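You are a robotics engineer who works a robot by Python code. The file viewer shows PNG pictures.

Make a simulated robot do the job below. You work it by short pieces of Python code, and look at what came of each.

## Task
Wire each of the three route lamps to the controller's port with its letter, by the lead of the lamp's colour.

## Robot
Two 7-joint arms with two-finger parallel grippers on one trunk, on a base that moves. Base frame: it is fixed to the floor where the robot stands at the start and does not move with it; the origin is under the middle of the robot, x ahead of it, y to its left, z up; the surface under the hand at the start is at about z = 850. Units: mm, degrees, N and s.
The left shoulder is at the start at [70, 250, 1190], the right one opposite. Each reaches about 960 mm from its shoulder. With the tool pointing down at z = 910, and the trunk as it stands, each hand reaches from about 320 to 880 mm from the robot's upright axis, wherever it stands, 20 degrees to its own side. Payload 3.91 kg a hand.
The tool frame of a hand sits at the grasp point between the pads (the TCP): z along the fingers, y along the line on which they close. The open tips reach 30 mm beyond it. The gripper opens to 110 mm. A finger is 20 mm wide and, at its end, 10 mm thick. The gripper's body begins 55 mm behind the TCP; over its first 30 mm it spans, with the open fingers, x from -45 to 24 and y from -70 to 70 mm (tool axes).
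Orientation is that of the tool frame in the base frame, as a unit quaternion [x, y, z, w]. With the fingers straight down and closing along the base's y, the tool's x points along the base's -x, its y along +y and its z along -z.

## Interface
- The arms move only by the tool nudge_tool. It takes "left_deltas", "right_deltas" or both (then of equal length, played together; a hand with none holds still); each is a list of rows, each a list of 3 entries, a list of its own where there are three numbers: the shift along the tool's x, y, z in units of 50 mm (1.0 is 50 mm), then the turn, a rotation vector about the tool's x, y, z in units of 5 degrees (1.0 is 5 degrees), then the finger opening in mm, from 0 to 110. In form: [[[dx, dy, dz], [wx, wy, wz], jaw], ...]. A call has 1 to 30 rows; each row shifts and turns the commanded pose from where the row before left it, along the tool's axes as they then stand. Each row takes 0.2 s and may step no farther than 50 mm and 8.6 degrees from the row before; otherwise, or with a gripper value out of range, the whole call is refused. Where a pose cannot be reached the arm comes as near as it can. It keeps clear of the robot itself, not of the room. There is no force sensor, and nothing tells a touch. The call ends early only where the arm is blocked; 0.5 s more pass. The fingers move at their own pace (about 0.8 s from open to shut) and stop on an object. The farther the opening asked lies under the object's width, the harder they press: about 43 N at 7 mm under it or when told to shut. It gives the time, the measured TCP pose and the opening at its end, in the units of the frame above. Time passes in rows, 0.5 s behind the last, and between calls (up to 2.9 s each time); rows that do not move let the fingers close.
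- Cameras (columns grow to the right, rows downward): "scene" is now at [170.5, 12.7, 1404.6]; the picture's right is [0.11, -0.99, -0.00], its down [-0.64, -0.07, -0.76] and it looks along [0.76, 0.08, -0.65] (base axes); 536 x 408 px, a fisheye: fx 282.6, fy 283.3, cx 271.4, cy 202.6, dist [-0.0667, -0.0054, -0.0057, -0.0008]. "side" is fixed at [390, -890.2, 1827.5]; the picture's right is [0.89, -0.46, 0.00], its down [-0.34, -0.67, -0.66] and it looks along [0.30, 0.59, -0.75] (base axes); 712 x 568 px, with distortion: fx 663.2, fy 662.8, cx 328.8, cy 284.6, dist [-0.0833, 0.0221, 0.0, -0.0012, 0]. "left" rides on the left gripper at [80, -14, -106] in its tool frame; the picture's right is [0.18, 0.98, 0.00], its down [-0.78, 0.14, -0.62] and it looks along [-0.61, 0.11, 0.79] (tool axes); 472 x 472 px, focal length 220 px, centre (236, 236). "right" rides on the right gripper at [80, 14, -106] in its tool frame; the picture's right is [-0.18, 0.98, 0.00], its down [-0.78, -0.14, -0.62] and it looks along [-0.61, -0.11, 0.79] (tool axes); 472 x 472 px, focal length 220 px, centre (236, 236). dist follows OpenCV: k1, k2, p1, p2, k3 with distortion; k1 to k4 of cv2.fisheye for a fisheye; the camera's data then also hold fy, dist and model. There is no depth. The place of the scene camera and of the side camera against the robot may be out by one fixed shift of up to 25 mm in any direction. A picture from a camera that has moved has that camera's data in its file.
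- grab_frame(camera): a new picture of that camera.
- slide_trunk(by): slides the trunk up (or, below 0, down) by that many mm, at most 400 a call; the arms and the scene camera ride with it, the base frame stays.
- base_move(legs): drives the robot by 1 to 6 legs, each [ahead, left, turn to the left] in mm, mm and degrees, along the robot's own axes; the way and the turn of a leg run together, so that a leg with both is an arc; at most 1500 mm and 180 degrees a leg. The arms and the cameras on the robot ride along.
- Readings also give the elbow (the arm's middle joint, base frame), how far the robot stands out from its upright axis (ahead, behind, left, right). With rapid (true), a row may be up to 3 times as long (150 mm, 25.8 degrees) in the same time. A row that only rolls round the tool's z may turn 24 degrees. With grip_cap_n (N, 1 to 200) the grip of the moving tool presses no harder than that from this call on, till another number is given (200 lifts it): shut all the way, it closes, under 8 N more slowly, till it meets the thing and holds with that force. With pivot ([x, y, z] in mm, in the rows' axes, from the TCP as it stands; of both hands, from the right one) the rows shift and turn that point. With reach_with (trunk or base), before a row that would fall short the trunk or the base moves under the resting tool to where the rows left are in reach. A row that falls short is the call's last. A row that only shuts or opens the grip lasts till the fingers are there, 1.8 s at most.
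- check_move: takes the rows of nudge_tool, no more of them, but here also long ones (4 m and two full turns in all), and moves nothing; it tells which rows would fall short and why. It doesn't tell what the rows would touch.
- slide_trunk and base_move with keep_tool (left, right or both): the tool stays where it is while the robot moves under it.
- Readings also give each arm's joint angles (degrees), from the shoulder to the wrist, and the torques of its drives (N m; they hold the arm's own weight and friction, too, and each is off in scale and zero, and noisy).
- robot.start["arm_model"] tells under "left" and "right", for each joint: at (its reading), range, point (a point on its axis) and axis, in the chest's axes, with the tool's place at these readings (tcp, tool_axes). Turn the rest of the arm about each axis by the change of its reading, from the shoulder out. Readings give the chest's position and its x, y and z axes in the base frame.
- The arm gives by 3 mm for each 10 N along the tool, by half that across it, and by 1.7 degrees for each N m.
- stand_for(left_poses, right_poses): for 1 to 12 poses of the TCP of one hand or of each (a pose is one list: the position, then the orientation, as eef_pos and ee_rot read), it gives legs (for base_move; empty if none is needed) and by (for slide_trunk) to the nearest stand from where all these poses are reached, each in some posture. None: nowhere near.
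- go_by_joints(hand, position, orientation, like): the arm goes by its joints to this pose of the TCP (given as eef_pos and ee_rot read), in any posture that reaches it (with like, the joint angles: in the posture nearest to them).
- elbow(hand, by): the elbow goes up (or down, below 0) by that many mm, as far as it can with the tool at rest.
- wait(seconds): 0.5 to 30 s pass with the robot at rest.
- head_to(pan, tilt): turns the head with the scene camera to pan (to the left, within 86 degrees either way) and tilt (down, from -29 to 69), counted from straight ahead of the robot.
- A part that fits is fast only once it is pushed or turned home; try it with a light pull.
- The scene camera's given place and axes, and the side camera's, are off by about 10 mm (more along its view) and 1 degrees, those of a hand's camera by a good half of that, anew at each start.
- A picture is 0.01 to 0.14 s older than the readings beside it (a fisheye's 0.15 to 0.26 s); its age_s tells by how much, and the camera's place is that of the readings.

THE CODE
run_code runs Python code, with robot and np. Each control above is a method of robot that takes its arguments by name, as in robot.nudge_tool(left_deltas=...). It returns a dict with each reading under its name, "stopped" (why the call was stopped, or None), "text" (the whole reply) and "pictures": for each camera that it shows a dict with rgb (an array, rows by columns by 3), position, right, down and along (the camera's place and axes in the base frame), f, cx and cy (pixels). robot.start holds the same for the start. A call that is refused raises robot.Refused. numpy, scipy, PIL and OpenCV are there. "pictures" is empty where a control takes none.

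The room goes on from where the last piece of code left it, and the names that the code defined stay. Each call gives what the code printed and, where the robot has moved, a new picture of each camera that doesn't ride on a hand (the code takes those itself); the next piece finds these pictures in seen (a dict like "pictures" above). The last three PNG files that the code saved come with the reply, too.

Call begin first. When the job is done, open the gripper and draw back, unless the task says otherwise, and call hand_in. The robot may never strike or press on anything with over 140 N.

Request:
begin()

```text
The code runs in /workdir/runs/start0.
clock: 0.0
left_eef_pos: [562.0, 298.9, 1242.3]
left_ee_rot: [0.0, 1.0, 0.0, 0.0]
left_width: 110.0
left_joint angles: [106.4, 49.8, -75.5, 95.6, -75.7, 115.2, -129.5]
left_joint torques: [16.54, -3.35, 11.77, -1.5, 0.12, -0.02, 0.09]
left_elbow: [329.8, 543.8, 1273.5]
right_eef_pos: [468.3, -177.2, 1218.7]
right_ee_rot: [0.001, 1.0, 0.0, -0.001]
right_width: 110.2
right_joint angles: [98.8, 41.1, -64.6, 113.5, -70.1, 115.2, -101.6]
right_joint torques: [21.28, 0.34, 10.65, -0.03, -0.42, -0.01, -0.36]
right_elbow: [377.2, -497.8, 1246.1]
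trunk travel left (down, up): [-625.0, 315.0]
robot x, y, heading: [0.0, -3.1, 0.0]
stands out: [620.0, 290.0, 624.0, 579.0]
chest position: [4.6, 0.6, 1190.5]
chest axes: [[1.0, 0.0, -0.0039], [0.0, 1.0, -0.0003], [0.0039, 0.0003, 1.0]]
head pan, tilt: [6.0, 40.0]
at 0 s; pictures: scene, side
```

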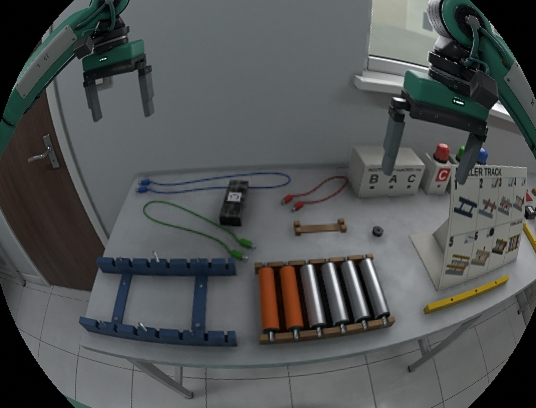

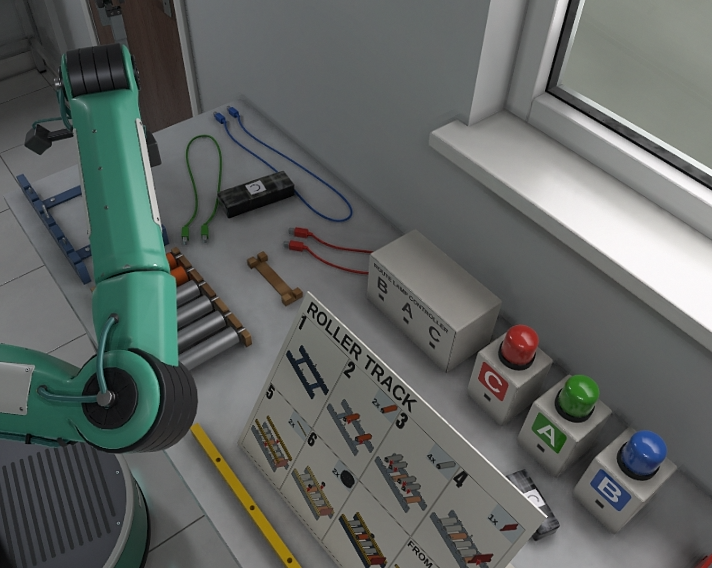

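```python
import numpy as np, cv2
from PIL import Image
print(robot.start.keys())
for k,v in robot.start.items():
    if k not in('pictures','text'): print(k, v)
for k,p in robot.start['pictures'].items():
    print(k,{a:b for a,b in p.items() if a!='rgb'})
def save(p,name,scale=2,box=None):
    im=Image.fromarray(p['rgb'] if isinstance(p,dict) else p)
    if box: im=im.crop(box)
    im=im.resize((int(im.width*scale),int(im.height*scale)),Image.LANCZOS)
    im.save(name)
save(robot.start['pictures']['scene'],'scene0.png',3)
save(robot.start['pictures']['side'],'side0.png',2.2)
```

```text
dict_keys(['stopped', 'text', 'clock', 'left_eef_pos', 'left_ee_rot', 'left_width', 'left_joint angles', 'left_joint torques', 'left_elbow', 'right_eef_pos', 'right_ee_rot', 'right_width', 'right_joint angles', 'right_joint torques', 'right_elbow', 'trunk travel left (down, up)', 'robot x, y, heading', 'stands out', 'chest position', 'chest axes', 'head pan, tilt', 'pictures', 'arm_model'])
stopped None
clock 0.0
left_eef_pos [562.0, 298.9, 1242.3]
left_ee_rot [0.0, 1.0, 0.0, 0.0]
left_width 110.0
left_joint angles [106.4, 49.8, -75.5, 95.6, -75.7, 115.2, -129.5]
left_joint torques [16.54, -3.35, 11.77, -1.5, 0.12, -0.02, 0.09]
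left_elbow [329.8, 543.8, 1273.5]
right_eef_pos [468.3, -177.2, 1218.7]
right_ee_rot [0.001, 1.0, 0.0, -0.001]
right_width 110.2
right_joint angles [98.8, 41.1, -64.6, 113.5, -70.1, 115.2, -101.6]
right_joint torques [21.28, 0.34, 10.65, -0.03, -0.42, -0.01, -0.36]
right_elbow [377.2, -497.8, 1246.1]
trunk travel left (down, up) [-625.0, 315.0]
robot x, y, heading [0.0, -3.1, 0.0]
stands out [620.0, 290.0, 624.0, 579.0]
chest position [4.6, 0.6, 1190.5]
chest axes [[1.0, 0.0, -0.0039], [0.0, 1.0, -0.0003], [0.0039, 0.0003, 1.0]]
head pan, tilt [6.0, 40.0]
arm_model {'left': {'at': [106.4, 49.77, -75.55, 95.62, -75.7, 115.24, -129.5], 'range': [[-66.0, 170.0], [-23.0, 147.0], [-147.0, 147.0], [2.0, 144.0], [-164.0, 164.0], [-115.0, 115.0], [-172.0, 172.0]], 'point': [[65.4, 174.0, 0.6], [65.4, 249.6, 0.7], [139.7, 341.2, 22.9], [325.7, 542.4, 83.7], [407.2, 473.9, 139.2], [551.4, 298.4, 247.4], [551.8, 298.4, 192.4]], 'axis': [[0.0, -1.0, -0.0003], [-0.286, -0.0003, 0.9582], [-0.6188, -0.7634, -0.185], [0.4595, -0.1609, -0.8735], [-0.5734, 0.6973, -0.4301], [0.7707, 0.6371, 0.0053], [-0.0067, -0.0002, 1.0]], 'slides': [False, False, False, False, False, False, False], 'tcp': [552.7, 298.5, 57.4], 'tool_axes': [[-1.0, -0.0013, -0.0067], [-0.0013, 1.0, 0.0002], [0.0067, 0.0002, -1.0]]}, 'right': {'at': [98.82, 41.07, -64.64, 113.49, -70.08, 115.16, -101.6], 'range': [[-66.0, 170.0], [-23.0, 147.0], [-147.0, 147.0], [2.0, 144.0], [-164.0, 164.0], [-115.0, 115.0], [-172.0, 172.0]], 'point': [[65.4, -174.8, 0.5], [65.4, -250.4, 0.5], [154.8, -329.3, 14.7], [373.6, -499.6, 58.1], [412.6, -401.3, 114.9], [457.7, -178.2, 222.3], [458.1, -178.2, 167.3]], 'axis': [[0.0, -1.0, -0.0003], [0.1572, 0.0003, -0.9876], [0.7445, -0.6571, 0.1183], [-0.42, -0.3232, 0.848], [0.1792, 0.8865, 0.4266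], [-0.9795, 0.2012, -0.0066], [0.0068, 0.0003, -1.0]], 'slides': [False, False, False, False, False, False, False], 'tcp': [459.0, -178.2, 32.3], 'tool_axes': [[-1.0, 0.0001, -0.0068], [0.0001, 1.0, 0.0003], [0.0068, 0.0003, -1.0]]}}
scene {'position': array([ 170.5,   12.7, 1404.6]), 'right': array([ 1.051e-01, -9.945e-01, -1.000e-04]), 'down': array([-0.6416, -0.0678, -0.764 ]), 'along': array([ 0.7598,  0.0804, -0.6452]), 'f': 282.6, 'cx': 271.4, 'cy': 202.6, 'fy': 283.3, 'dist': array([-0.0667, -0.0054, -0.0057, -0.0008]), 'model': 'fisheye', 'age_s': 0.179}
right {'position': array([ 388.7, -162.1, 1324.9]), 'right': array([ 1.784e-01,  9.840e-01, -6.000e-04]), 'down': array([ 0.7747, -0.14  ,  0.6166]), 'along': array([ 0.6066, -0.1105, -0.7872]), 'f': 220.2, 'cx': 236.0, 'cy': 236.0, 'age_s': 0.022}
left {'position': array([ 482.6,  285.1, 1347.7]), 'right': array([-0.1793,  0.9838, -0.0025]), 'down': array([0.7762, 0.1431, 0.614 ]), 'along': array([ 0.6043,  0.1082, -0.7894]), 'f': 220.2, 'cx': 236.0, 'cy': 236.0, 'age_s': 0.026}
side {'position': array([ 390. , -890.2, 1827.5]), 'right': array([ 0.889, -0.458,  0.   ]), 'down': array([-0.3445, -0.6688, -0.6588]), 'along': array([ 0.3017,  0.5857, -0.7523]), 'f': 663.2, 'cx': 328.8, 'cy': 284.6, 'fy': 662.8, 'dist': array([-0.0833,  0.0221,  0.    , -0.0012,  0.    ]), 'model': 'radial', 'age_s': 0.033}
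at 0 s; pictures: scene0.png, side0.png
```

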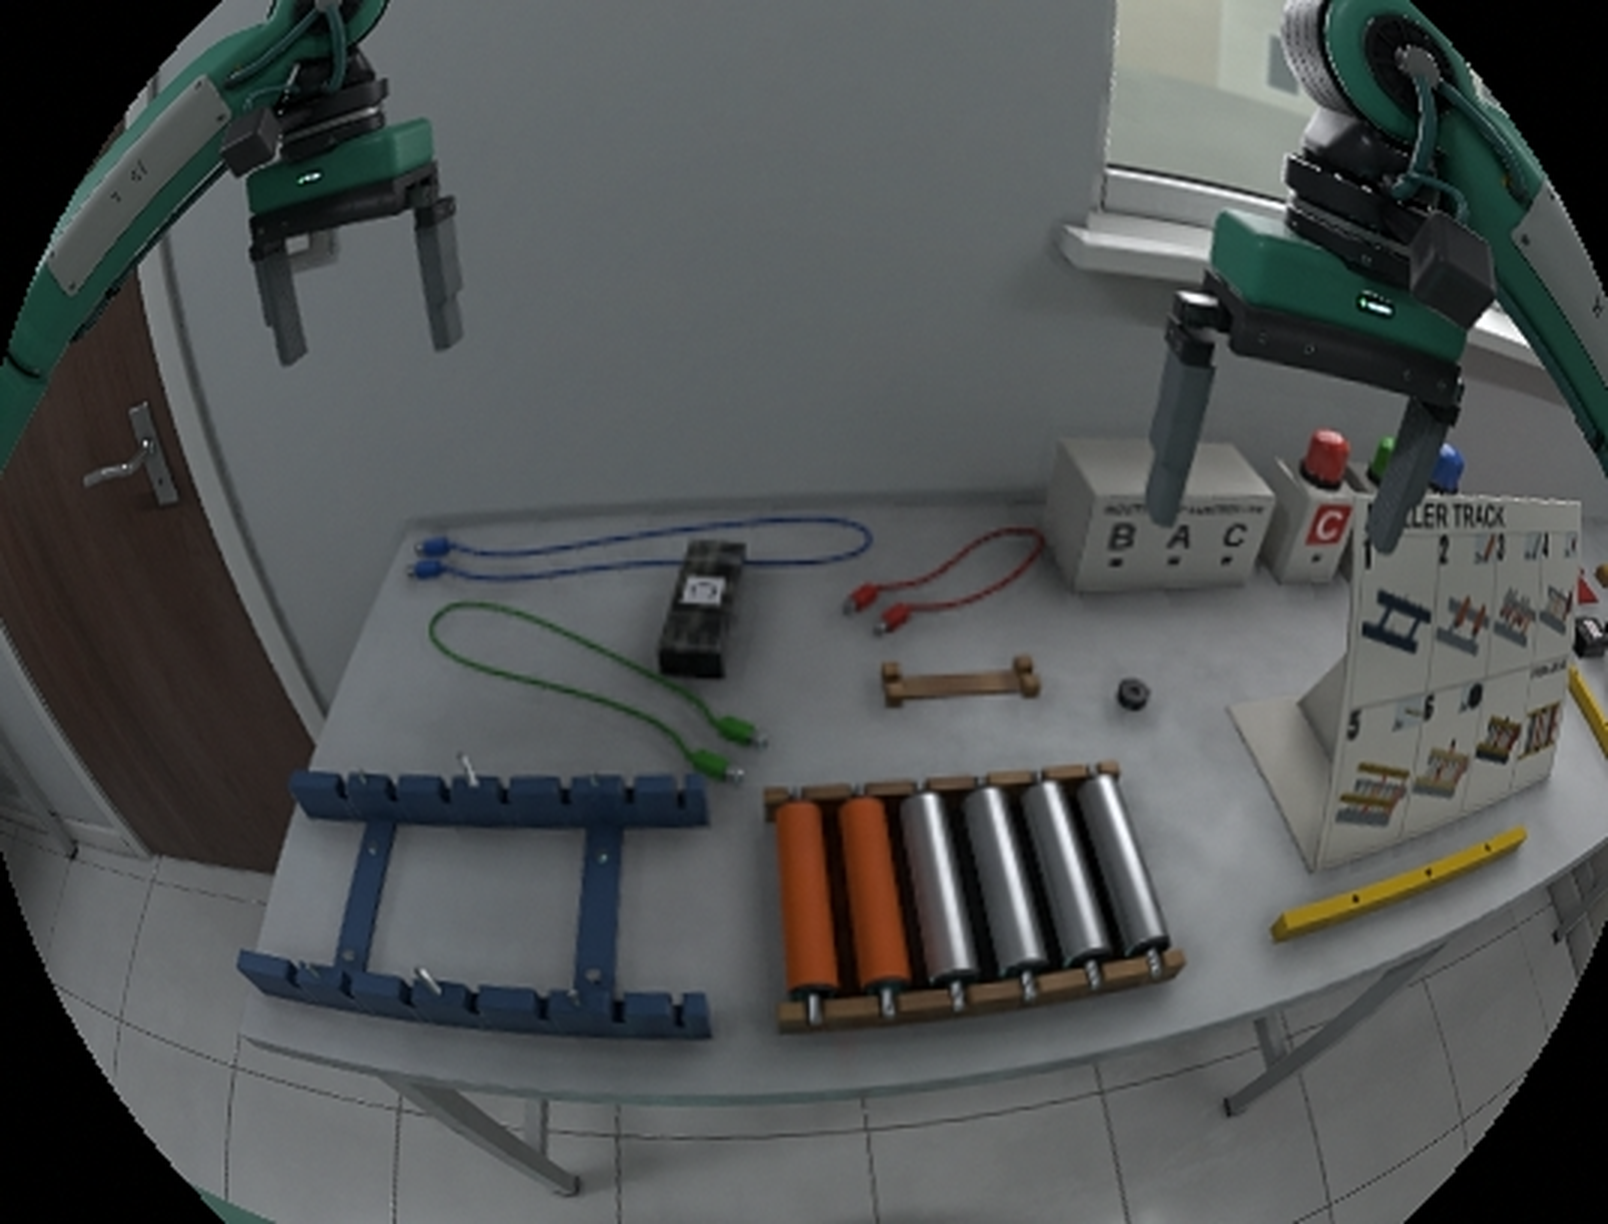

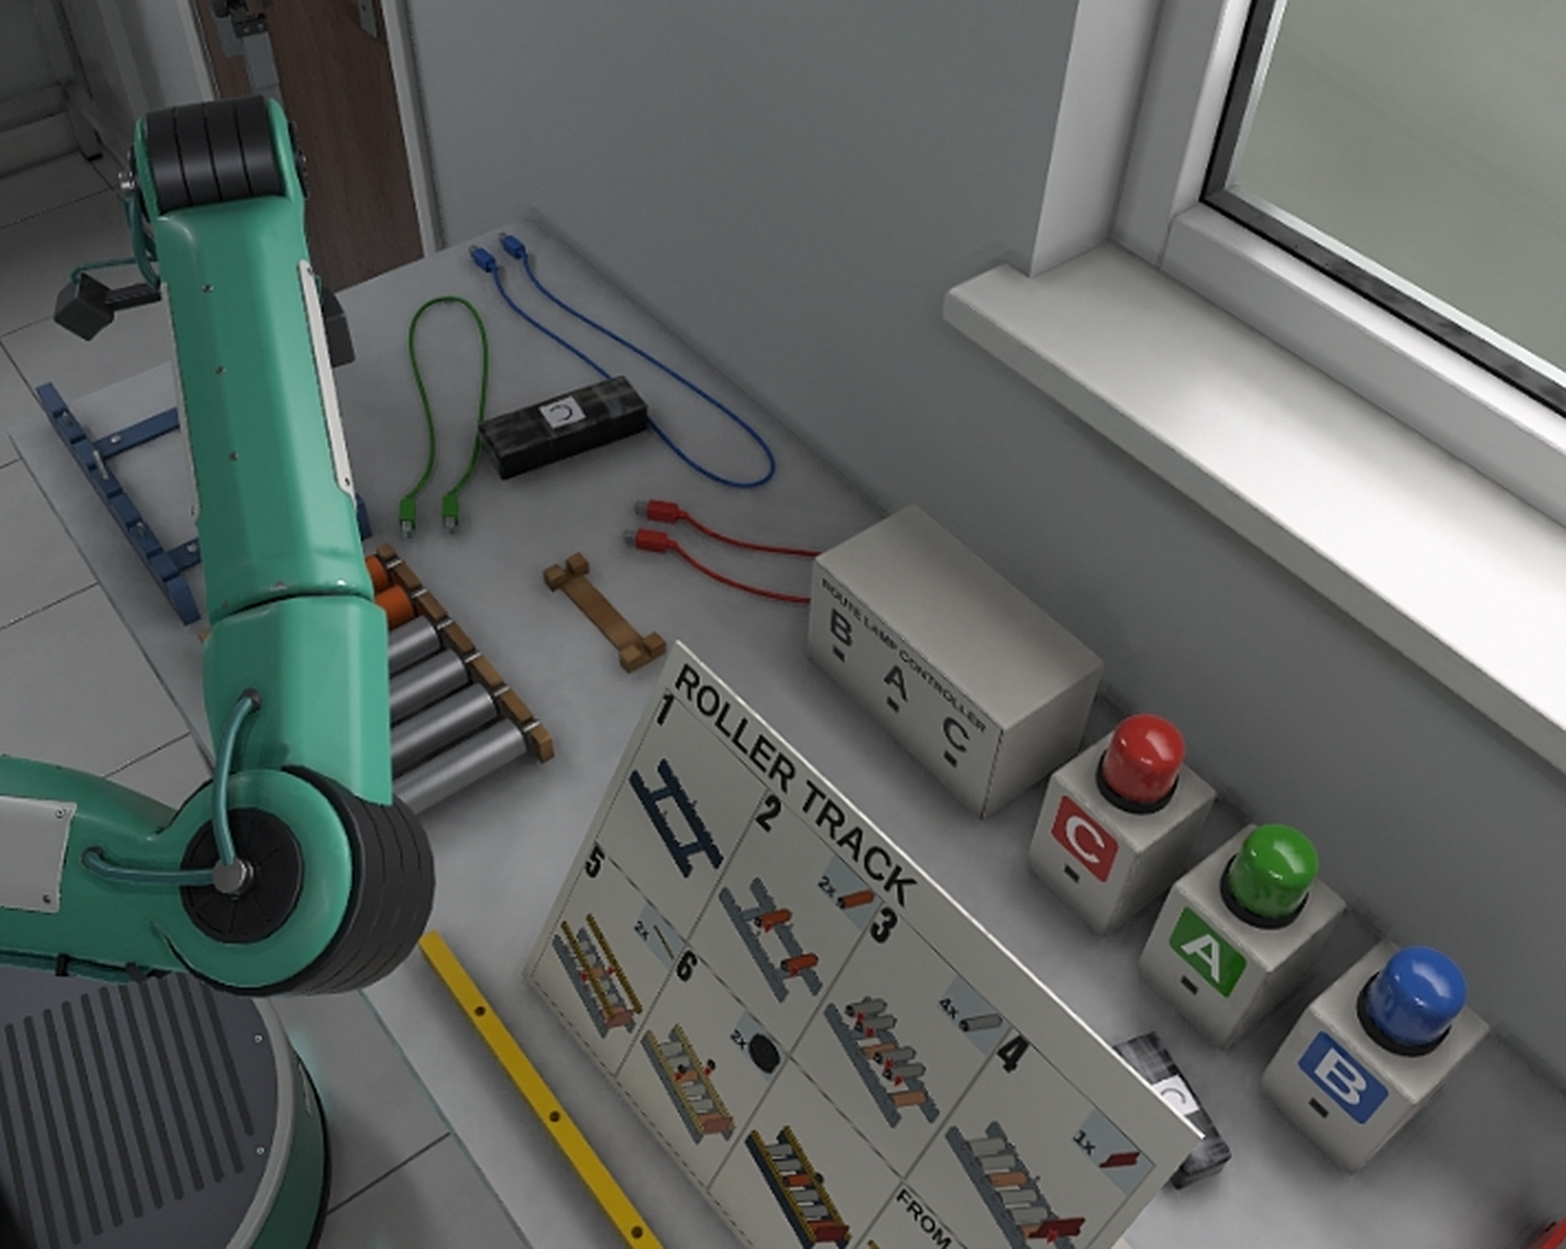

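```python
from scipy.spatial.transform import Rotation as R
np.set_printoptions(precision=2,suppress=True,linewidth=160)
def ray(p,u,v):
    fx=p['f'];fy=p.get('fy',fx)
    K=np.array([[fx,0,p['cx']],[0,fy,p['cy']],[0,0,1.]])
    pt=np.array([[[u,v]]],float)
    m=p.get('model')
    if m=='fisheye': x,y=cv2.fisheye.undistortPoints(pt,K,np.array(p['dist'],float))[0,0]
    elif m=='radial': x,y=cv2.undistortPoints(pt,K,np.array(p['dist'],float))[0,0]
    else: x,y=(u-p['cx'])/fx,(v-p['cy'])/fy
    d=np.array(p['right'])*x+np.array(p['down'])*y+np.array(p['along'])
    return np.array(p['position'],float),d/np.linalg.norm(d)
def onz(p,u,v,z=850):
    o,d=ray(p,u,v); return o+d*(z-o[2])/d[2]
def proj(p,P):
    P=np.atleast_2d(np.array(P,float))-p['position']
    c=np.stack([P@p['right'],P@p['down'],P@p['along']],1)
    fx=p['f'];fy=p.get('fy',fx)
    K=np.array([[fx,0,p['cx']],[0,fy,p['cy']],[0,0,1.]])
    m=p.get('model')
    if m=='fisheye': return cv2.fisheye.projectPoints(c[None],np.zeros(3),np.zeros(3),K,np.array(p['dist'],float))[0][0]
    if m=='radial': return cv2.projectPoints(c,np.zeros(3),np.zeros(3),K,np.array(p['dist'],float))[0][:,0]
    return np.stack([p['cx']+fx*c[:,0]/c[:,2],p['cy']+fy*c[:,1]/c[:,2]],1)
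def tri(obs):
    A=np.zeros((3,3));b=np.zeros(3);rs=[]
    for p,u,v in obs:
        o,d=ray(p,u,v);M=np.eye(3)-np.outer(d,d);A+=M;b+=M@o;rs.append((o,M))
    X=np.linalg.solve(A,b)
    return X,[round(float(np.linalg.norm(M@(X-o))),1) for o,M in rs]
S0=robot.start['pictures']
sc,sd=S0['scene'],S0['side']
pts={'portB':((1115,563),(839,656)),'portA':((1174,562),(893,706)),'portC':((1226,561),(951,760)),'lampC':((1316,558),(1072,874)),
'red1':((863,597),(662,511)),'red2':((893,617),(653,541)),'g1':((737,729),(451,506)),'g2':((710,764),(408,511)),'b1':((434,546),(513,246)),'b2':((428,570),(484,260)),
'cardTL':((1366,502),(678,642)),'cardTR':((1580,502),(1203,1137)),'ctrlTFL':((1096,494),(820,555)),'ctrlTFR':((1273,494),(1000,727)),'ctrlTBL':((1057,441),(913,506)),'ctrlBFR':((1246,584),(984,815)),'cardBL':((1318,868),(525,978)),'sill':((1066,228),(947,293))}
for k,(a,b) in pts.items():
    print(k,*tri([(sc,a[0]/3,a[1]/3),(sd,b[0]/2.2,b[1]/2.2)]))
save(S0['left'],'l.png',2);save(S0['right'],'r.png',2)
```

```text
portB [ 844.35 -229.94  902.53] [14.5, 14.5]
portA [ 854.86 -298.47  904.22] [13.3, 13.3]
portC [ 867.38 -365.75  903.54] [12.9, 12.9]
lampC [ 889.26 -497.07  905.94] [12.8, 12.8]
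red1 [800.59  25.28 870.61] [14.7, 14.7]
red2 [777.13  -4.89 867.93] [14.6, 14.6]
g1 [623.59 120.85 868.89] [11.4, 11.4]
g2 [585.86 137.1  865.36] [11.6, 11.6]
b1 [837.38 510.34 870.7 ] [20.0, 20.0]
b2 [797.84 500.03 868.65] [18.6, 18.6]
cardTL [ 640.89 -345.63 1135.96] [5.4, 5.4]
cardTR [ 733.62 -750.1  1135.4 ] [9.4, 9.4]
ctrlTFL [ 841.89 -190.79  985.98] [11.9, 11.9]
ctrlTFR [ 874.73 -402.36  988.  ] [14.9, 14.9]
ctrlTBL [ 945.5  -168.46  980.77] [15.2, 15.2]
ctrlBFR [ 877.13 -405.66  869.63] [11.5, 11.5]
cardBL [ 499.66 -375.71  870.72] [9.2, 9.2]
sill [ 955.45 -156.78 1201.79] [26.1, 26.1]
at 0 s; pictures: l.png, r.png
```

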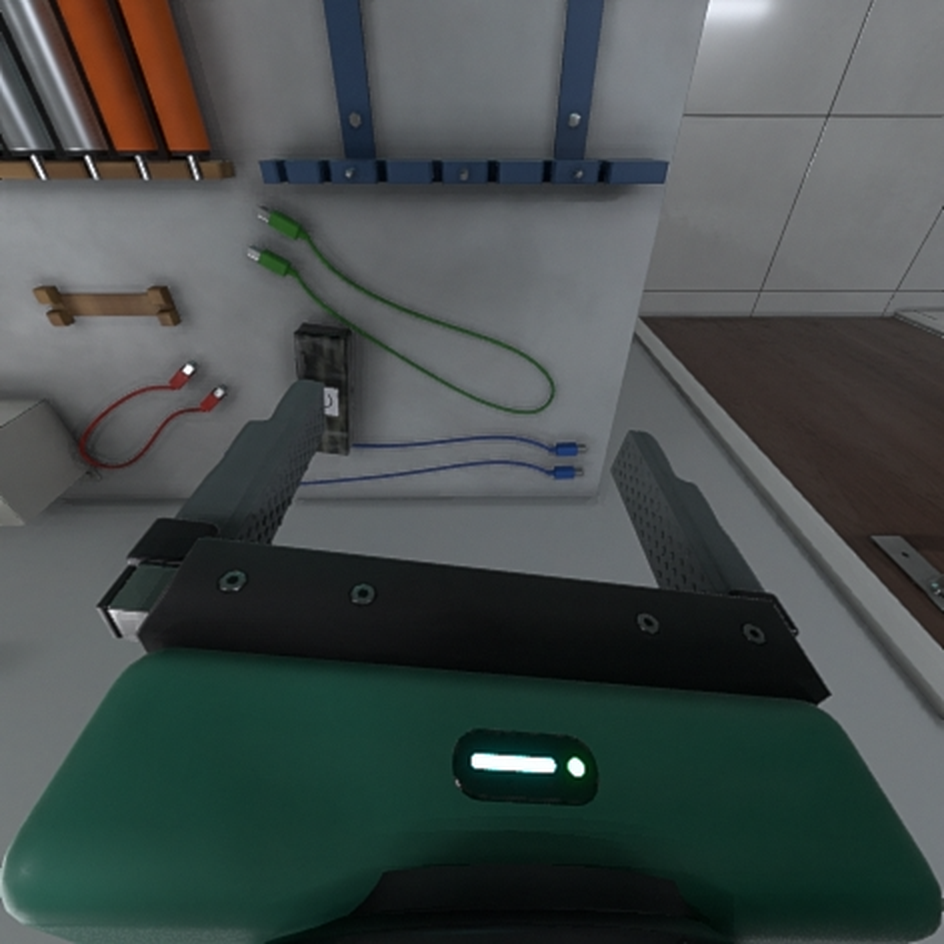

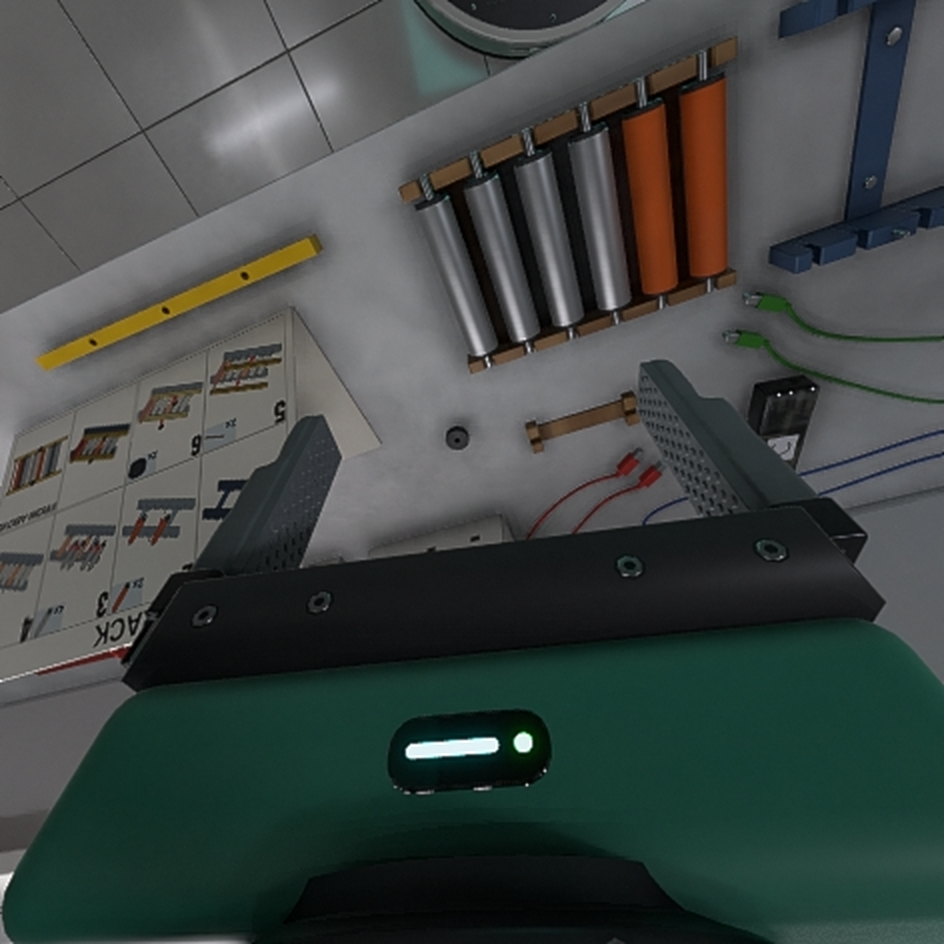

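```python
r=robot.head_to(pan=-35,tilt=38)
print(r['text'])
r=robot.grab_frame(camera='scene')
print(r.keys())
P1=r['pictures']['scene']
save(P1,'s1.png',3)
```

```text
clock: 1.5
left_eef_pos: [562.4, 299.3, 1242.3]
left_ee_rot: [0.0, 1.0, 0.0, 0.0]
left_width: 110.0
left_joint angles: [106.4, 49.8, -75.6, 95.5, -75.7, 115.3, -129.6]
left_joint torques: [16.62, -3.42, 11.8, -1.51, 0.12, 0.0, 0.1]
left_elbow: [329.8, 543.8, 1273.5]
right_eef_pos: [468.6, -176.9, 1218.9]
right_ee_rot: [0.001, 1.0, 0.0, -0.001]
right_width: 110.2
right_joint angles: [98.8, 41.0, -64.7, 113.4, -70.1, 115.2, -101.6]
right_joint torques: [20.51, 0.03, 10.09, 0.29, -0.58, -0.06, -0.37]
right_elbow: [379.0, -500.4, 1246.0]
trunk travel left (down, up): [-625.0, 315.0]
robot x, y, heading: [0.0, -3.1, 0.0]
stands out: [620.0, 290.0, 623.0, 579.0]
chest position: [4.6, 0.6, 1190.5]
chest axes: [[1.0, 0.0, -0.0039], [0.0, 1.0, -0.0003], [0.0039, 0.0003, 1.0]]
head pan, tilt: [-35.0, 38.0]
dict_keys(['stopped', 'text', 'taken', 'pictures'])
at 1 s; pictures: scene, side, s1.png
```

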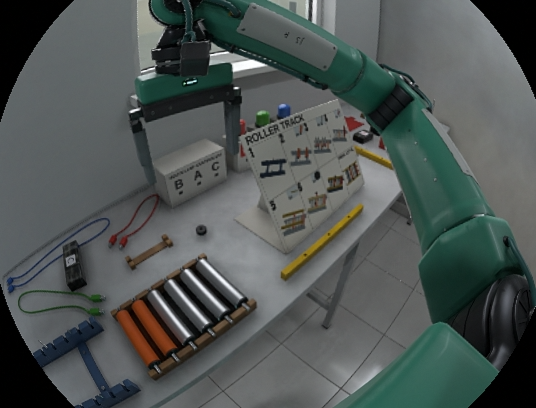

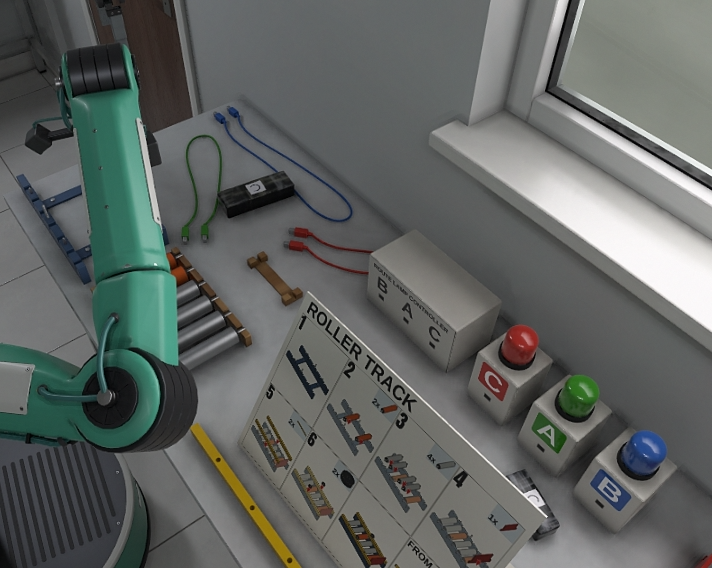

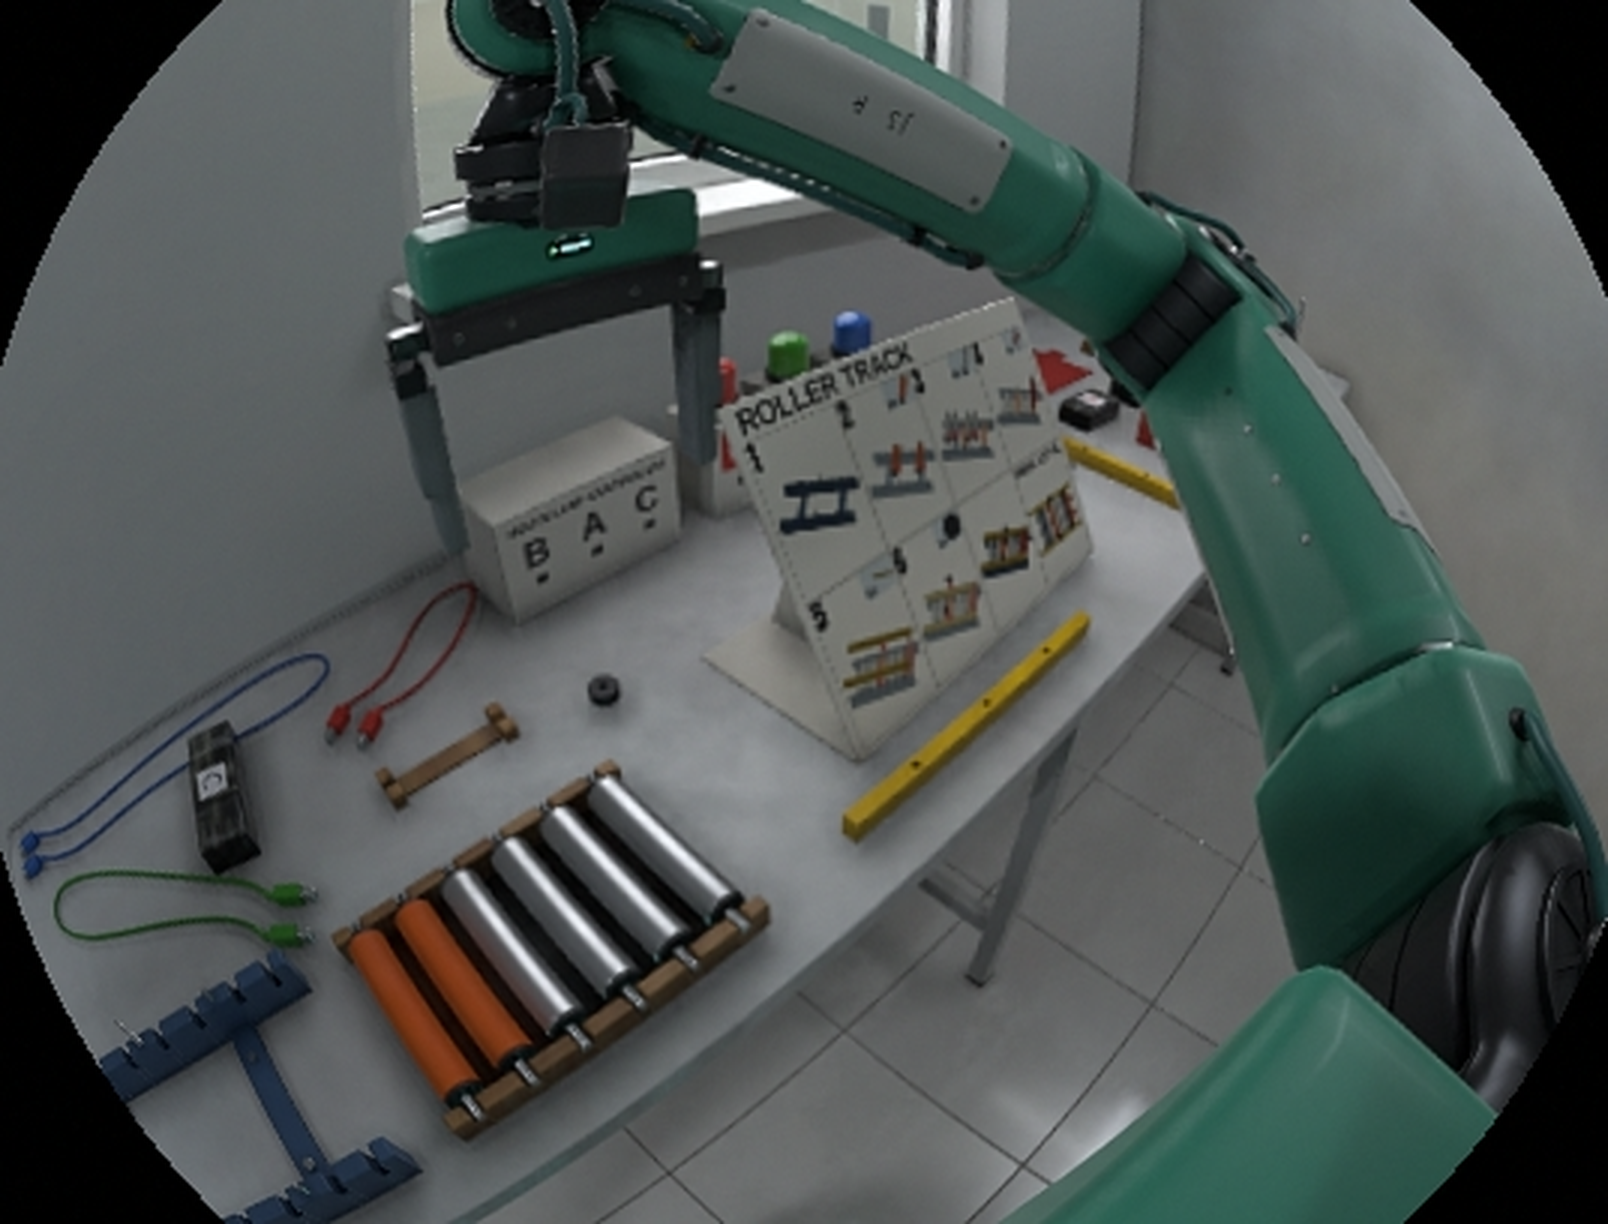

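```python
ST={}
def upd(r):
    for k,v in r.items():
        if k not in('pictures','text'): ST[k]=v
    return r
upd(robot.wait(seconds=0.5))
R0=np.diag([-1.,1,-1])
def ori(psi,th,roll=0):
    return R.from_euler('z',psi,degrees=True).as_matrix()@R.from_euler('x',roll,degrees=True).as_matrix()@R.from_euler('y',-th,degrees=True).as_matrix()@R0
def pose(h): return np.array(ST[h+'_eef_pos'],float),R.from_quat(ST[h+'_ee_rot']).as_matrix()
JAW={'left':110,'right':110}
def mkrows(p0,Ra,p1,Rb,jaw,step=30,astep=6,n=None):
    w=R.from_matrix(Ra.T@Rb).as_rotvec()
    if n is None: n=max(1,int(np.ceil(max(np.linalg.norm(p1-p0)/step,np.degrees(np.linalg.norm(w))/astep))))
    rows=[]
    for i in range(n):
        Ri=Ra@R.from_rotvec(w*i/n).as_matrix()
        rows.append([list(map(float,Ri.T@(p1-p0)/n/50)),list(map(float,np.degrees(w)/n/5)),float(jaw)])
    return rows
def brief(h):
    p,Rm=pose(h)
    print(h,'t',ST['clock'],'p',p,'z',Rm[:,2].round(3),'y',Rm[:,1].round(3),'w',ST[h+'_width'],'elb',ST[h+'_elbow'],'q',ST[h+'_joint angles'],'stop',ST['stopped'])
def move(h,p=None,Rm=None,jaw=None,step=30,astep=6,quiet=False,**kw):
    p0,Ra=pose(h)
    p=p0 if p is None else np.array(p,float); Rm=Ra if Rm is None else Rm
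    if jaw is not None: JAW[h]=jaw
    rows=mkrows(p0,Ra,p,Rm,JAW[h],step,astep)
    for i in range(0,len(rows),30):
        r=upd(robot.nudge_tool(**{h+'_deltas':rows[i:i+30]},**kw))
        if r['stopped']: print('STOPPED',r['stopped']);break
    p1,R1=pose(h)
    if not quiet:
        brief(h);print('   err',p1-p,np.degrees(R.from_matrix(R1@Rm.T).as_rotvec()))
    return r
def check(h,p,Rm):
    p0,Ra=pose(h)
    rows=mkrows(p0,Ra,np.array(p,float),Rm,JAW[h],step=45,astep=8)
    r=robot.check_move(**{h+'_deltas':rows[:30]});print(r['text']);return r
PICS=[]
def snap(c,name=None,scale=2,box=None):
    p=robot.grab_frame(camera=c)['pictures'][c]
    p['cam']=c
    if c in('left','right'): p['tp'],p['tR']=pose(c);p['w']=ST[c+'_width']
    p['base']=ST['robot x, y, heading'];p['id']=len(PICS);PICS.append(p)
    if name: save(p,name,scale,box)
    print('pic',p['id'],c)
    return p
r=upd(robot.slide_trunk(by=120));print(r['text'])
check('right',[650,-400,1280],ori(12,10))
```

```text
clock: 4.1
left_eef_pos: [561.5, 299.3, 1362.2]
left_ee_rot: [0.0, 1.0, -0.001, 0.0]
left_width: 110.0
left_joint angles: [106.2, 49.8, -75.4, 95.7, -75.8, 115.3, -129.5]
left_joint torques: [16.95, -4.08, 12.2, -1.65, 0.2, 0.12, 0.08]
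left_elbow: [332.8, 543.3, 1393.3]
right_eef_pos: [468.1, -176.2, 1336.5]
right_ee_rot: [0.001, 1.0, 0.0, -0.001]
right_width: 110.2
right_joint angles: [98.7, 41.0, -64.6, 113.6, -70.1, 115.2, -101.5]
right_joint torques: [20.45, -0.36, 11.25, -0.03, -0.36, 0.01, -0.32]
right_elbow: [380.1, -500.1, 1368.0]
trunk travel left (down, up): [-745.0, 195.0]
robot x, y, heading: [0.0, -3.1, 0.0]
stands out: [620.0, 290.0, 624.0, 579.0]
chest position: [4.8, 0.6, 1309.8]
chest axes: [[1.0, 0.0, -0.004], [0.0, 1.0, -0.0004], [0.004, 0.0004, 1.0]]
head pan, tilt: [-35.0, 38.0]
every row is in reach
at 4 s; pictures: scene, side
```

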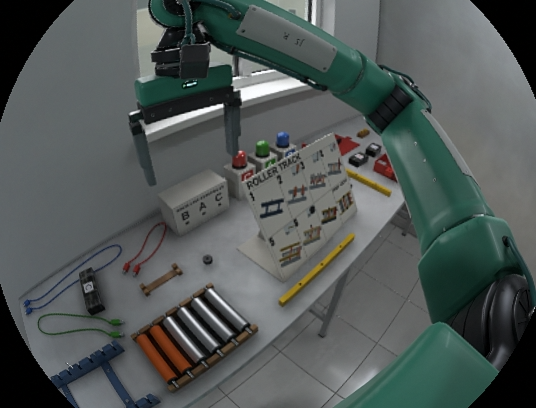

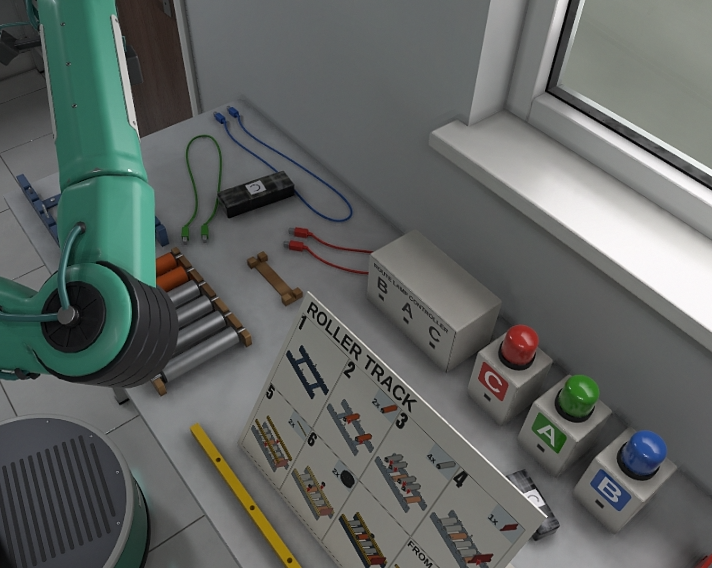

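```python
move('right',[680,-330,1260],ori(12,15))
a=snap('right','a.png',2.5,(0,0,472,300))
move('right',[790,-560,1250],ori(12,15))
b=snap('right','b.png',2.5,(0,0,472,300))
```

```text
right t 7.3 p [ 680.6 -330.2 1263.8] z [ 0.25  0.06 -0.97] y [-0.21  0.98  0.  ] w 110.2 elb [334.7, -544.5, 1356.3] q [99.6, 50.7, -83.4, 88.3, -91.0, 90.5, -154.5] stop None
   err [ 0.6 -0.2  3.8] [-0.    0.09  0.27]
pic 0 right
right t 8.8 p [ 728.8 -435.9 1258.8] z [ 0.26  0.05 -0.96] y [-0.2   0.98 -0.  ] w 110.2 elb [328.7, -552.1, 1355.7] q [100.8, 51.5, -86.5, 71.0, -89.8, 88.2, -172.1] stop None
   err [-61.2 124.1   8.8] [-0.14 -0.26 -0.21]
pic 1 right
at 9 s; pictures: scene, side, a.png, b.png
```

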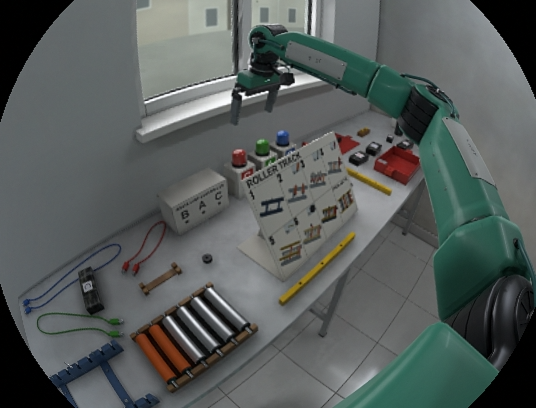

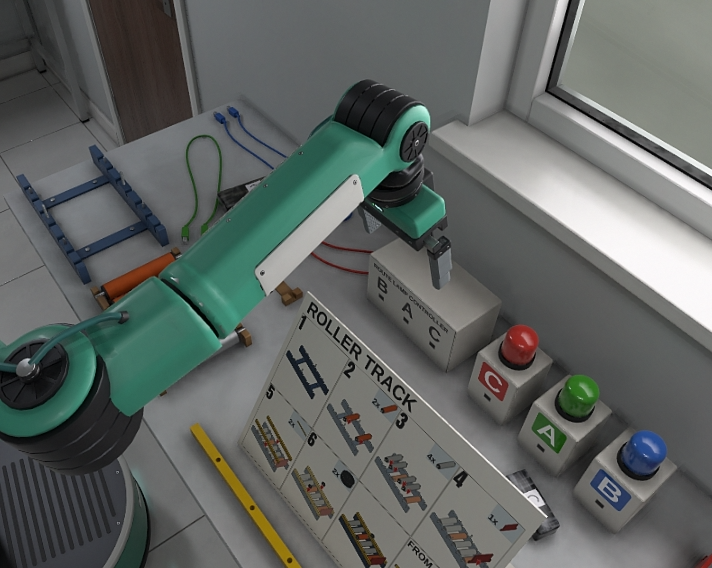

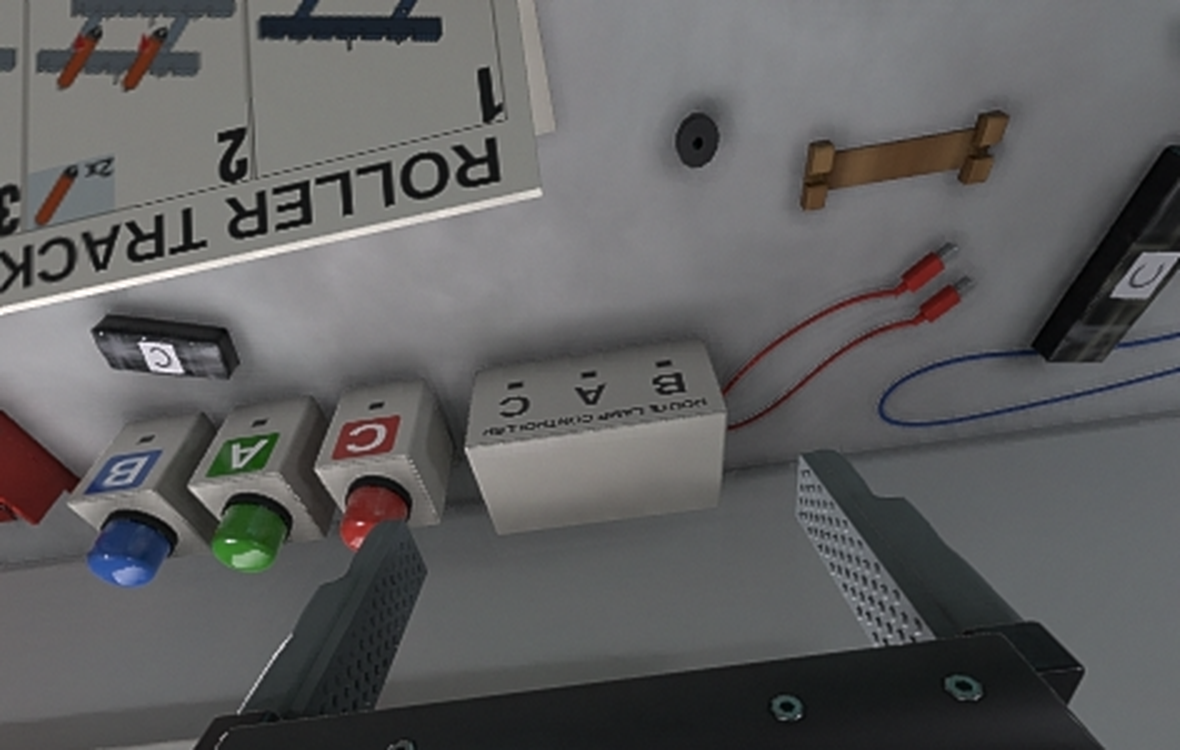

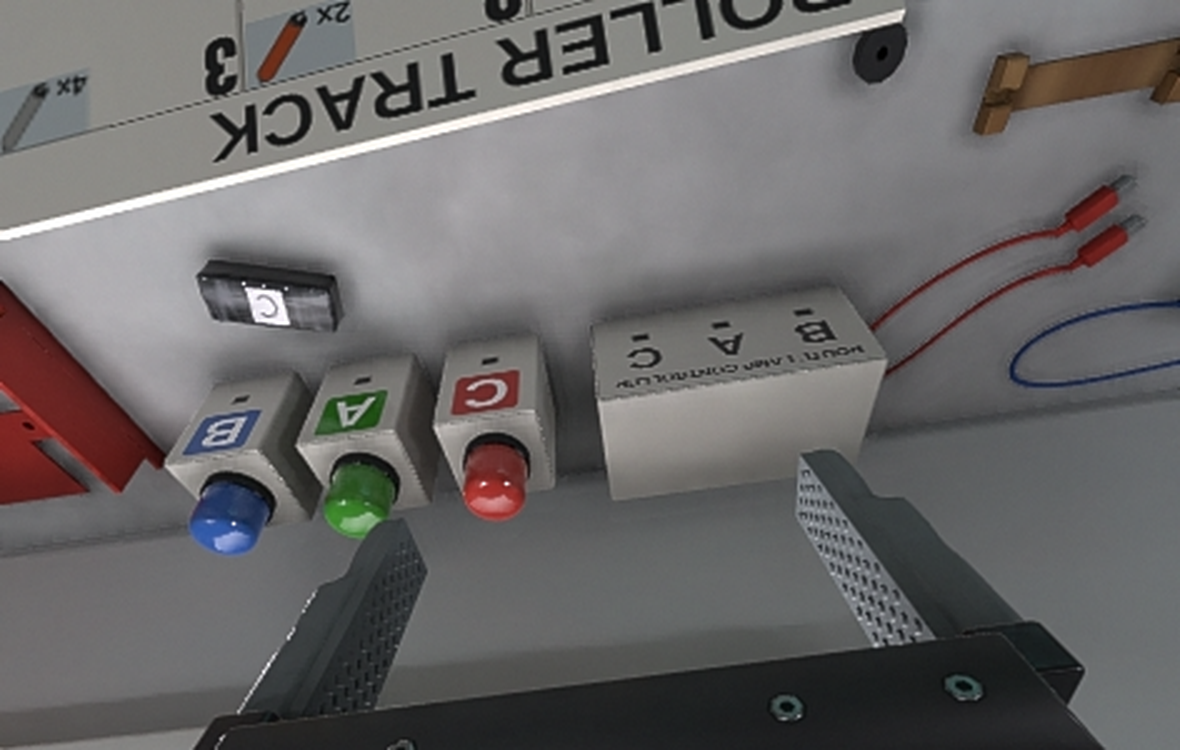

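```python
AM=robot.start['arm_model']
def fk_chest(h,q):
    m=AM[h];Rm=np.eye(3);t=np.zeros(3);pts=[];axs=[]
    for i in range(7):
        a=np.array(m['axis'][i],float);a/=np.linalg.norm(a);c=np.array(m['point'][i],float)
        pts.append(Rm@c+t);axs.append(Rm@a)
        Ri=R.from_rotvec(a*np.radians(q[i]-m['at'][i])).as_matrix()
        t=Rm@(c-Ri@c)+t;Rm=Rm@Ri
    return Rm@np.array(m['tcp'])+t,Rm@np.array(m['tool_axes']).T,np.array(pts),np.array(axs)
def chest(): return np.array(ST['chest position'],float),np.array(ST['chest axes'],float).T
def fk(h,q,ch=None):
    c,C=ch or chest();p,Rm,pts,axs=fk_chest(h,q)
    return C@p+c,C@Rm,pts@C.T+c,axs@C.T
p,Rm,pts,_=fk('right',ST['right_joint angles']);print(p,pose('right')[0],pts,ST['right_elbow'])
a,b=PICS[0],PICS[1]
F={'portB':((665,363),(803,312),(839,656)),'portA':((589,374),(721,325),(893,706)),'portC':((516,385),(640,337),(951,760)),
'lampC':((376,406),(490,360),(1072,874)),'lampA':((260,423),(363,380),(1189,987)),'lampB':((146,439),(240,399),(1319,1108)),
'cardTL':((541,190),(904,14),(678,642)),'ctrlTFL':((727,411),(888,358),(820,555)),'ctrlTFR':((466,446),(598,400),(1000,727)),'ctrlTBR':((500,534),(613,499),(1103,662)),
'ctrlBFR':((477,371),(591,324),(984,815)),'red1':((940,303),(1103,245),(662,511)),'red2':((922,272),(1091,208),(653,541)),'blk2':((160,356),(268,305),(1180,1095))}
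for k,(u,v,s) in F.items():
    print(k,*tri([(a,u[0]/2.5,u[1]/2.5),(b,v[0]/2.5,v[1]/2.5)]),*tri([(a,u[0]/2.5,u[1]/2.5),(b,v[0]/2.5,v[1]/2.5),(sd,s[0]/2.2,s[1]/2.2)]))
```

```text
[ 724.44 -436.9  1262.53] [ 728.8 -435.9 1258.8] [[  70.3  -174.7  1307.83]
 [  70.3  -250.3  1307.82]
 [ 143.72 -344.29 1321.78]
 [ 330.01 -550.96 1358.43]
 [ 444.8  -530.45 1386.91]
 [ 674.77 -446.75 1445.66]
 [ 689.15 -443.91 1392.65]] [328.7, -552.1, 1355.7]
portB [ 842.53 -236.43  886.42] [0.3, 0.3] [ 835.83 -239.68  896.94] [0.9, 2.3, 2.1]
portA [ 851.51 -304.85  891.36] [0.5, 0.5] [ 846.93 -306.    898.12] [0.5, 1.7, 1.4]
portC [ 864.03 -371.31  889.45] [0.1, 0.1] [ 860.2  -371.44  895.16] [0.5, 1.1, 0.9]
lampC [ 878.83 -498.34  901.79] [0.1, 0.1] [ 883.48 -500.37  893.99] [0.9, 1.1, 0.6]
lampA [ 899.27 -609.49  900.  ] [0.1, 0.1] [ 905.24 -614.37  890.16] [1.2, 1.2, 1.2]
lampB [ 917.28 -720.27  901.3 ] [0.4, 0.4] [ 925.36 -728.68  890.1 ] [1.0, 1.2, 0.2]
cardTL [ 645.73 -339.74 1111.97] [0.6, 0.6] [ 643.48 -340.1  1119.1 ] [0.6, 3.2, 2.8]
ctrlTFL [ 836.3  -197.12  967.08] [0.3, 0.3] [ 831.96 -200.41  977.13] [2.4, 2.6, 4.2]
ctrlTFR [ 873.5  -410.86  965.63] [0.5, 0.5] [ 865.54 -409.83  977.19] [1.6, 2.0, 1.2]
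ctrlTBR [ 976.95 -391.92  968.39] [0.6, 0.6] [ 973.96 -391.57  972.2 ] [0.3, 1.5, 1.4]
ctrlBFR [ 872.94 -410.76  851.91] [0.2, 0.2] [ 869.32 -410.21  859.84] [1.0, 1.3, 1.5]
red1 [797.43   7.92 859.98] [0.4, 0.4] [788.02  -4.83 878.91] [0.9, 5.0, 5.9]
red2 [772.39 -21.73 858.62] [0.1, 0.1] [765.07 -31.75 874.89] [0.8, 4.3, 5.0]
blk2 [ 837.4  -665.07  895.77] [0.9, 0.9] [ 847.28 -674.45  881.39] [2.8, 2.6, 4.0]
at 9 s; pictures: none, as the robot has not moved
```

```python
def nrm(v): return v/np.linalg.norm(v)
def rot(a,t):
    K=np.array([[0,-a[2],a[1]],[a[2],0,-a[0]],[-a[1],a[0],0]]);return np.eye(3)+np.sin(t)*K+(1-np.cos(t))*K@K
def cr(a,b): return np.array([a[1]*b[2]-a[2]*b[1],a[2]*b[0]-a[0]*b[2],a[0]*b[1]-a[1]*b[0]])
def ang1(a,u,v):
    u=u-a*(a@u);v=v-a*(a@v);return np.arctan2(a@cr(u,v),u@v)
def dec3(a1,a2,a3,M):
    v=M@a3;d=a1@a2
    al=(d*(a2@a3)-a1@v)/(d*d-1);be=(d*(a1@v)-a2@a3)/(d*d-1);n=cr(a1,a2)
    g2=(1-al*al-be*be-2*al*be*d)/(n@n)
    if g2<0: return []
    out=[]
    for s in(1,-1):
        z=al*a1+be*a2+s*np.sqrt(g2)*n
        t2=ang1(a2,a3,z);t1=ang1(a1,z,v)
        M3=(rot(a1,t1)@rot(a2,t2)).T@M
        out.append(np.array([t1,t2,ang1(a3,a2,M3@a2)]))
    return out
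G={}
for h in AM:
    m=AM[h];P=np.array(m['point'],float);A=np.array([nrm(np.array(x,float)) for x in m['axis']]);T=np.array(m['tool_axes']).T
    G[h]=dict(S=P[1],E=P[3],W=P[5],A=A,T=T,wt=T.T@(P[5]-np.array(m['tcp'])),at=np.array(m['at']),rg=np.array(m['range']))
def ik(h,p,Rm,sw,ch=None,margin=0):
    # sw: swivel, 0 = elbow up, positive = elbow outward
    g=G[h];c,C=ch or chest();p=C.T@(np.array(p,float)-c);Rm=C.T@Rm
    W=p+Rm@g['wt'];S=g['S'];l1=np.linalg.norm(g['E']-S);l2=np.linalg.norm(g['W']-g['E'])
    d=np.linalg.norm(W-S)
    if d>l1+l2-1: return []
    n=(W-S)/d;x=(l1*l1-l2*l2+d*d)/(2*d);rr=np.sqrt(max(l1*l1-x*x,0))
    up=nrm(np.array([0,0,1.])-n*n[2]);out=cr(up,n)*(1 if h=='left' else -1)
    E=S+n*x+rr*(np.cos(np.radians(sw))*up+np.sin(np.radians(sw))*out)
    def fr(S,E,W):
        a=nrm(E-S);b=nrm(cr(a,W-E));return np.stack([a,b,cr(a,b)],1)
    Rs=fr(S,E,W)@fr(S,g['E'],g['W']).T
    A=g['A'];t4=ang1(A[3],g['W']-g['E'],Rs.T@(W-E))
    Rw=(Rs@rot(A[3],t4)).T@Rm@g['T'].T
    res=[]
    for s in dec3(A[0],A[1],A[2],Rs):
        for w in dec3(A[4],A[5],A[6],Rw):
            q=g['at']+np.degrees(np.r_[s,t4,w]);q=(q+180)%360-180
            mg=min((q-g['rg'][:,0]).min(),(g['rg'][:,1]-q).min())
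            if mg>=margin: res.append((q,C@E+c,C@W+c,mg))
    return res
for sw in range(0,121,15):
    print(sw,[(x[0].round(0),x[1].round(0)) for x in ik('right',[800,-240,915],ori(10,22),sw)])
PSI=10.
Ut=R.from_euler('z',PSI,degrees=True).as_matrix()
def T(P): return np.array(P,float)@Ut
def B(P): return np.array(P,float)@Ut.T
for k,(u,v) in {'frontedge1':(250,1035),'frontedge2':(700,1096),'frontedge3':(1200,1018),'frontedge4':(1590,862),'backL':(412,520),'back':(900,497),'cardBL':(1318,868),'cardbaseRear':(1229,706),'cardBR':(1553,778),'nut':(1133,700),'wood':(890,700),'wood2':(1033,692)}.items():
    print(k,T(onz(sc,u/3,v/3,855)))
for k,(u,v) in {'footL':(570,1190),'footR':(1232,1112)}.items():
    print(k,T(onz(sc,u/3,v/3,0)))
print('foot',T(onz(P1,978/3,982/3,0)),T(onz(P1,1228/3,672/3,0)))
print('cardTR',T(tri([(P1,1014/3,298/3),(sd,1203/2.2,1137/2.2)])[0]),'cardTL',T(tri([(P1,722/3,410/3),(sd,678/2.2,642/2.2)])[0]))
```

```text
0 []
15 []
30 []
45 [(array([  92.,   19., -138.,   58.,  111.,  -32.,   25.]), array([ 453., -370., 1307.])), (array([  92.,   19., -138.,   58.,  -69.,   32., -155.]), array([ 453., -370., 1307.]))]
60 [(array([  86.,   24., -123.,   58.,   96.,  -39.,   28.]), array([ 442., -397., 1274.])), (array([  86.,   24., -123.,   58.,  -84.,   39., -152.]), array([ 442., -397., 1274.]))]
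75 [(array([  80.,   27., -107.,   58.,   83.,  -47.,   28.]), array([ 429., -413., 1236.])), (array([  80.,   27., -107.,   58.,  -97.,   47., -152.]), array([ 429., -413., 1236.]))]
90 [(array([ 72.,  28., -90.,  58.,  71., -54.,  25.]), array([ 415., -419., 1194.])), (array([  72.,   28.,  -90.,   58., -109.,   54., -155.]), array([ 415., -419., 1194.]))]
105 [(array([ 64.,  27., -73.,  58.,  60., -61.,  22.]), array([ 402., -413., 1153.])), (array([  64.,   27.,  -73.,   58., -120.,   61., -158.]), array([ 402., -413., 1153.]))]
120 [(array([ 57.,  24., -57.,  58.,  49., -67.,  17.]), array([ 389., -396., 1115.])), (array([  57.,   24.,  -57.,   58., -131.,   67., -163.]), array([ 389., -396., 1115.]))]
frontedge1 [331.39 417.08 855.  ]
frontedge2 [330.94  46.85 855.  ]
frontedge3 [ 339.86 -310.06  855.  ]
frontedge4 [ 318.95 -900.3   855.  ]
backL [1029.83  442.94  855.  ]
back [1017.95 -179.33  855.  ]
cardBL [ 444.59 -469.97  855.  ]
cardbaseRear [ 643.88 -454.86  855.  ]
cardBR [ 452.47 -902.84  855.  ]
nut [ 664.5  -352.59  855.  ]
wood [ 687.17 -121.01  855.  ]
wood2 [ 685.27 -255.59  855.  ]
footL [385.55 369.26   0.  ]
footR [ 387.86 -780.6     0.  ]
foot [ 406.88 -791.36    0.  ] [  415.98 -1959.83     0.  ]
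cardTR [ 590.83 -865.29 1144.21] cardTL [ 575.45 -448.78 1141.4 ]
at 9 s; pictures: none, as the robot has not moved
```

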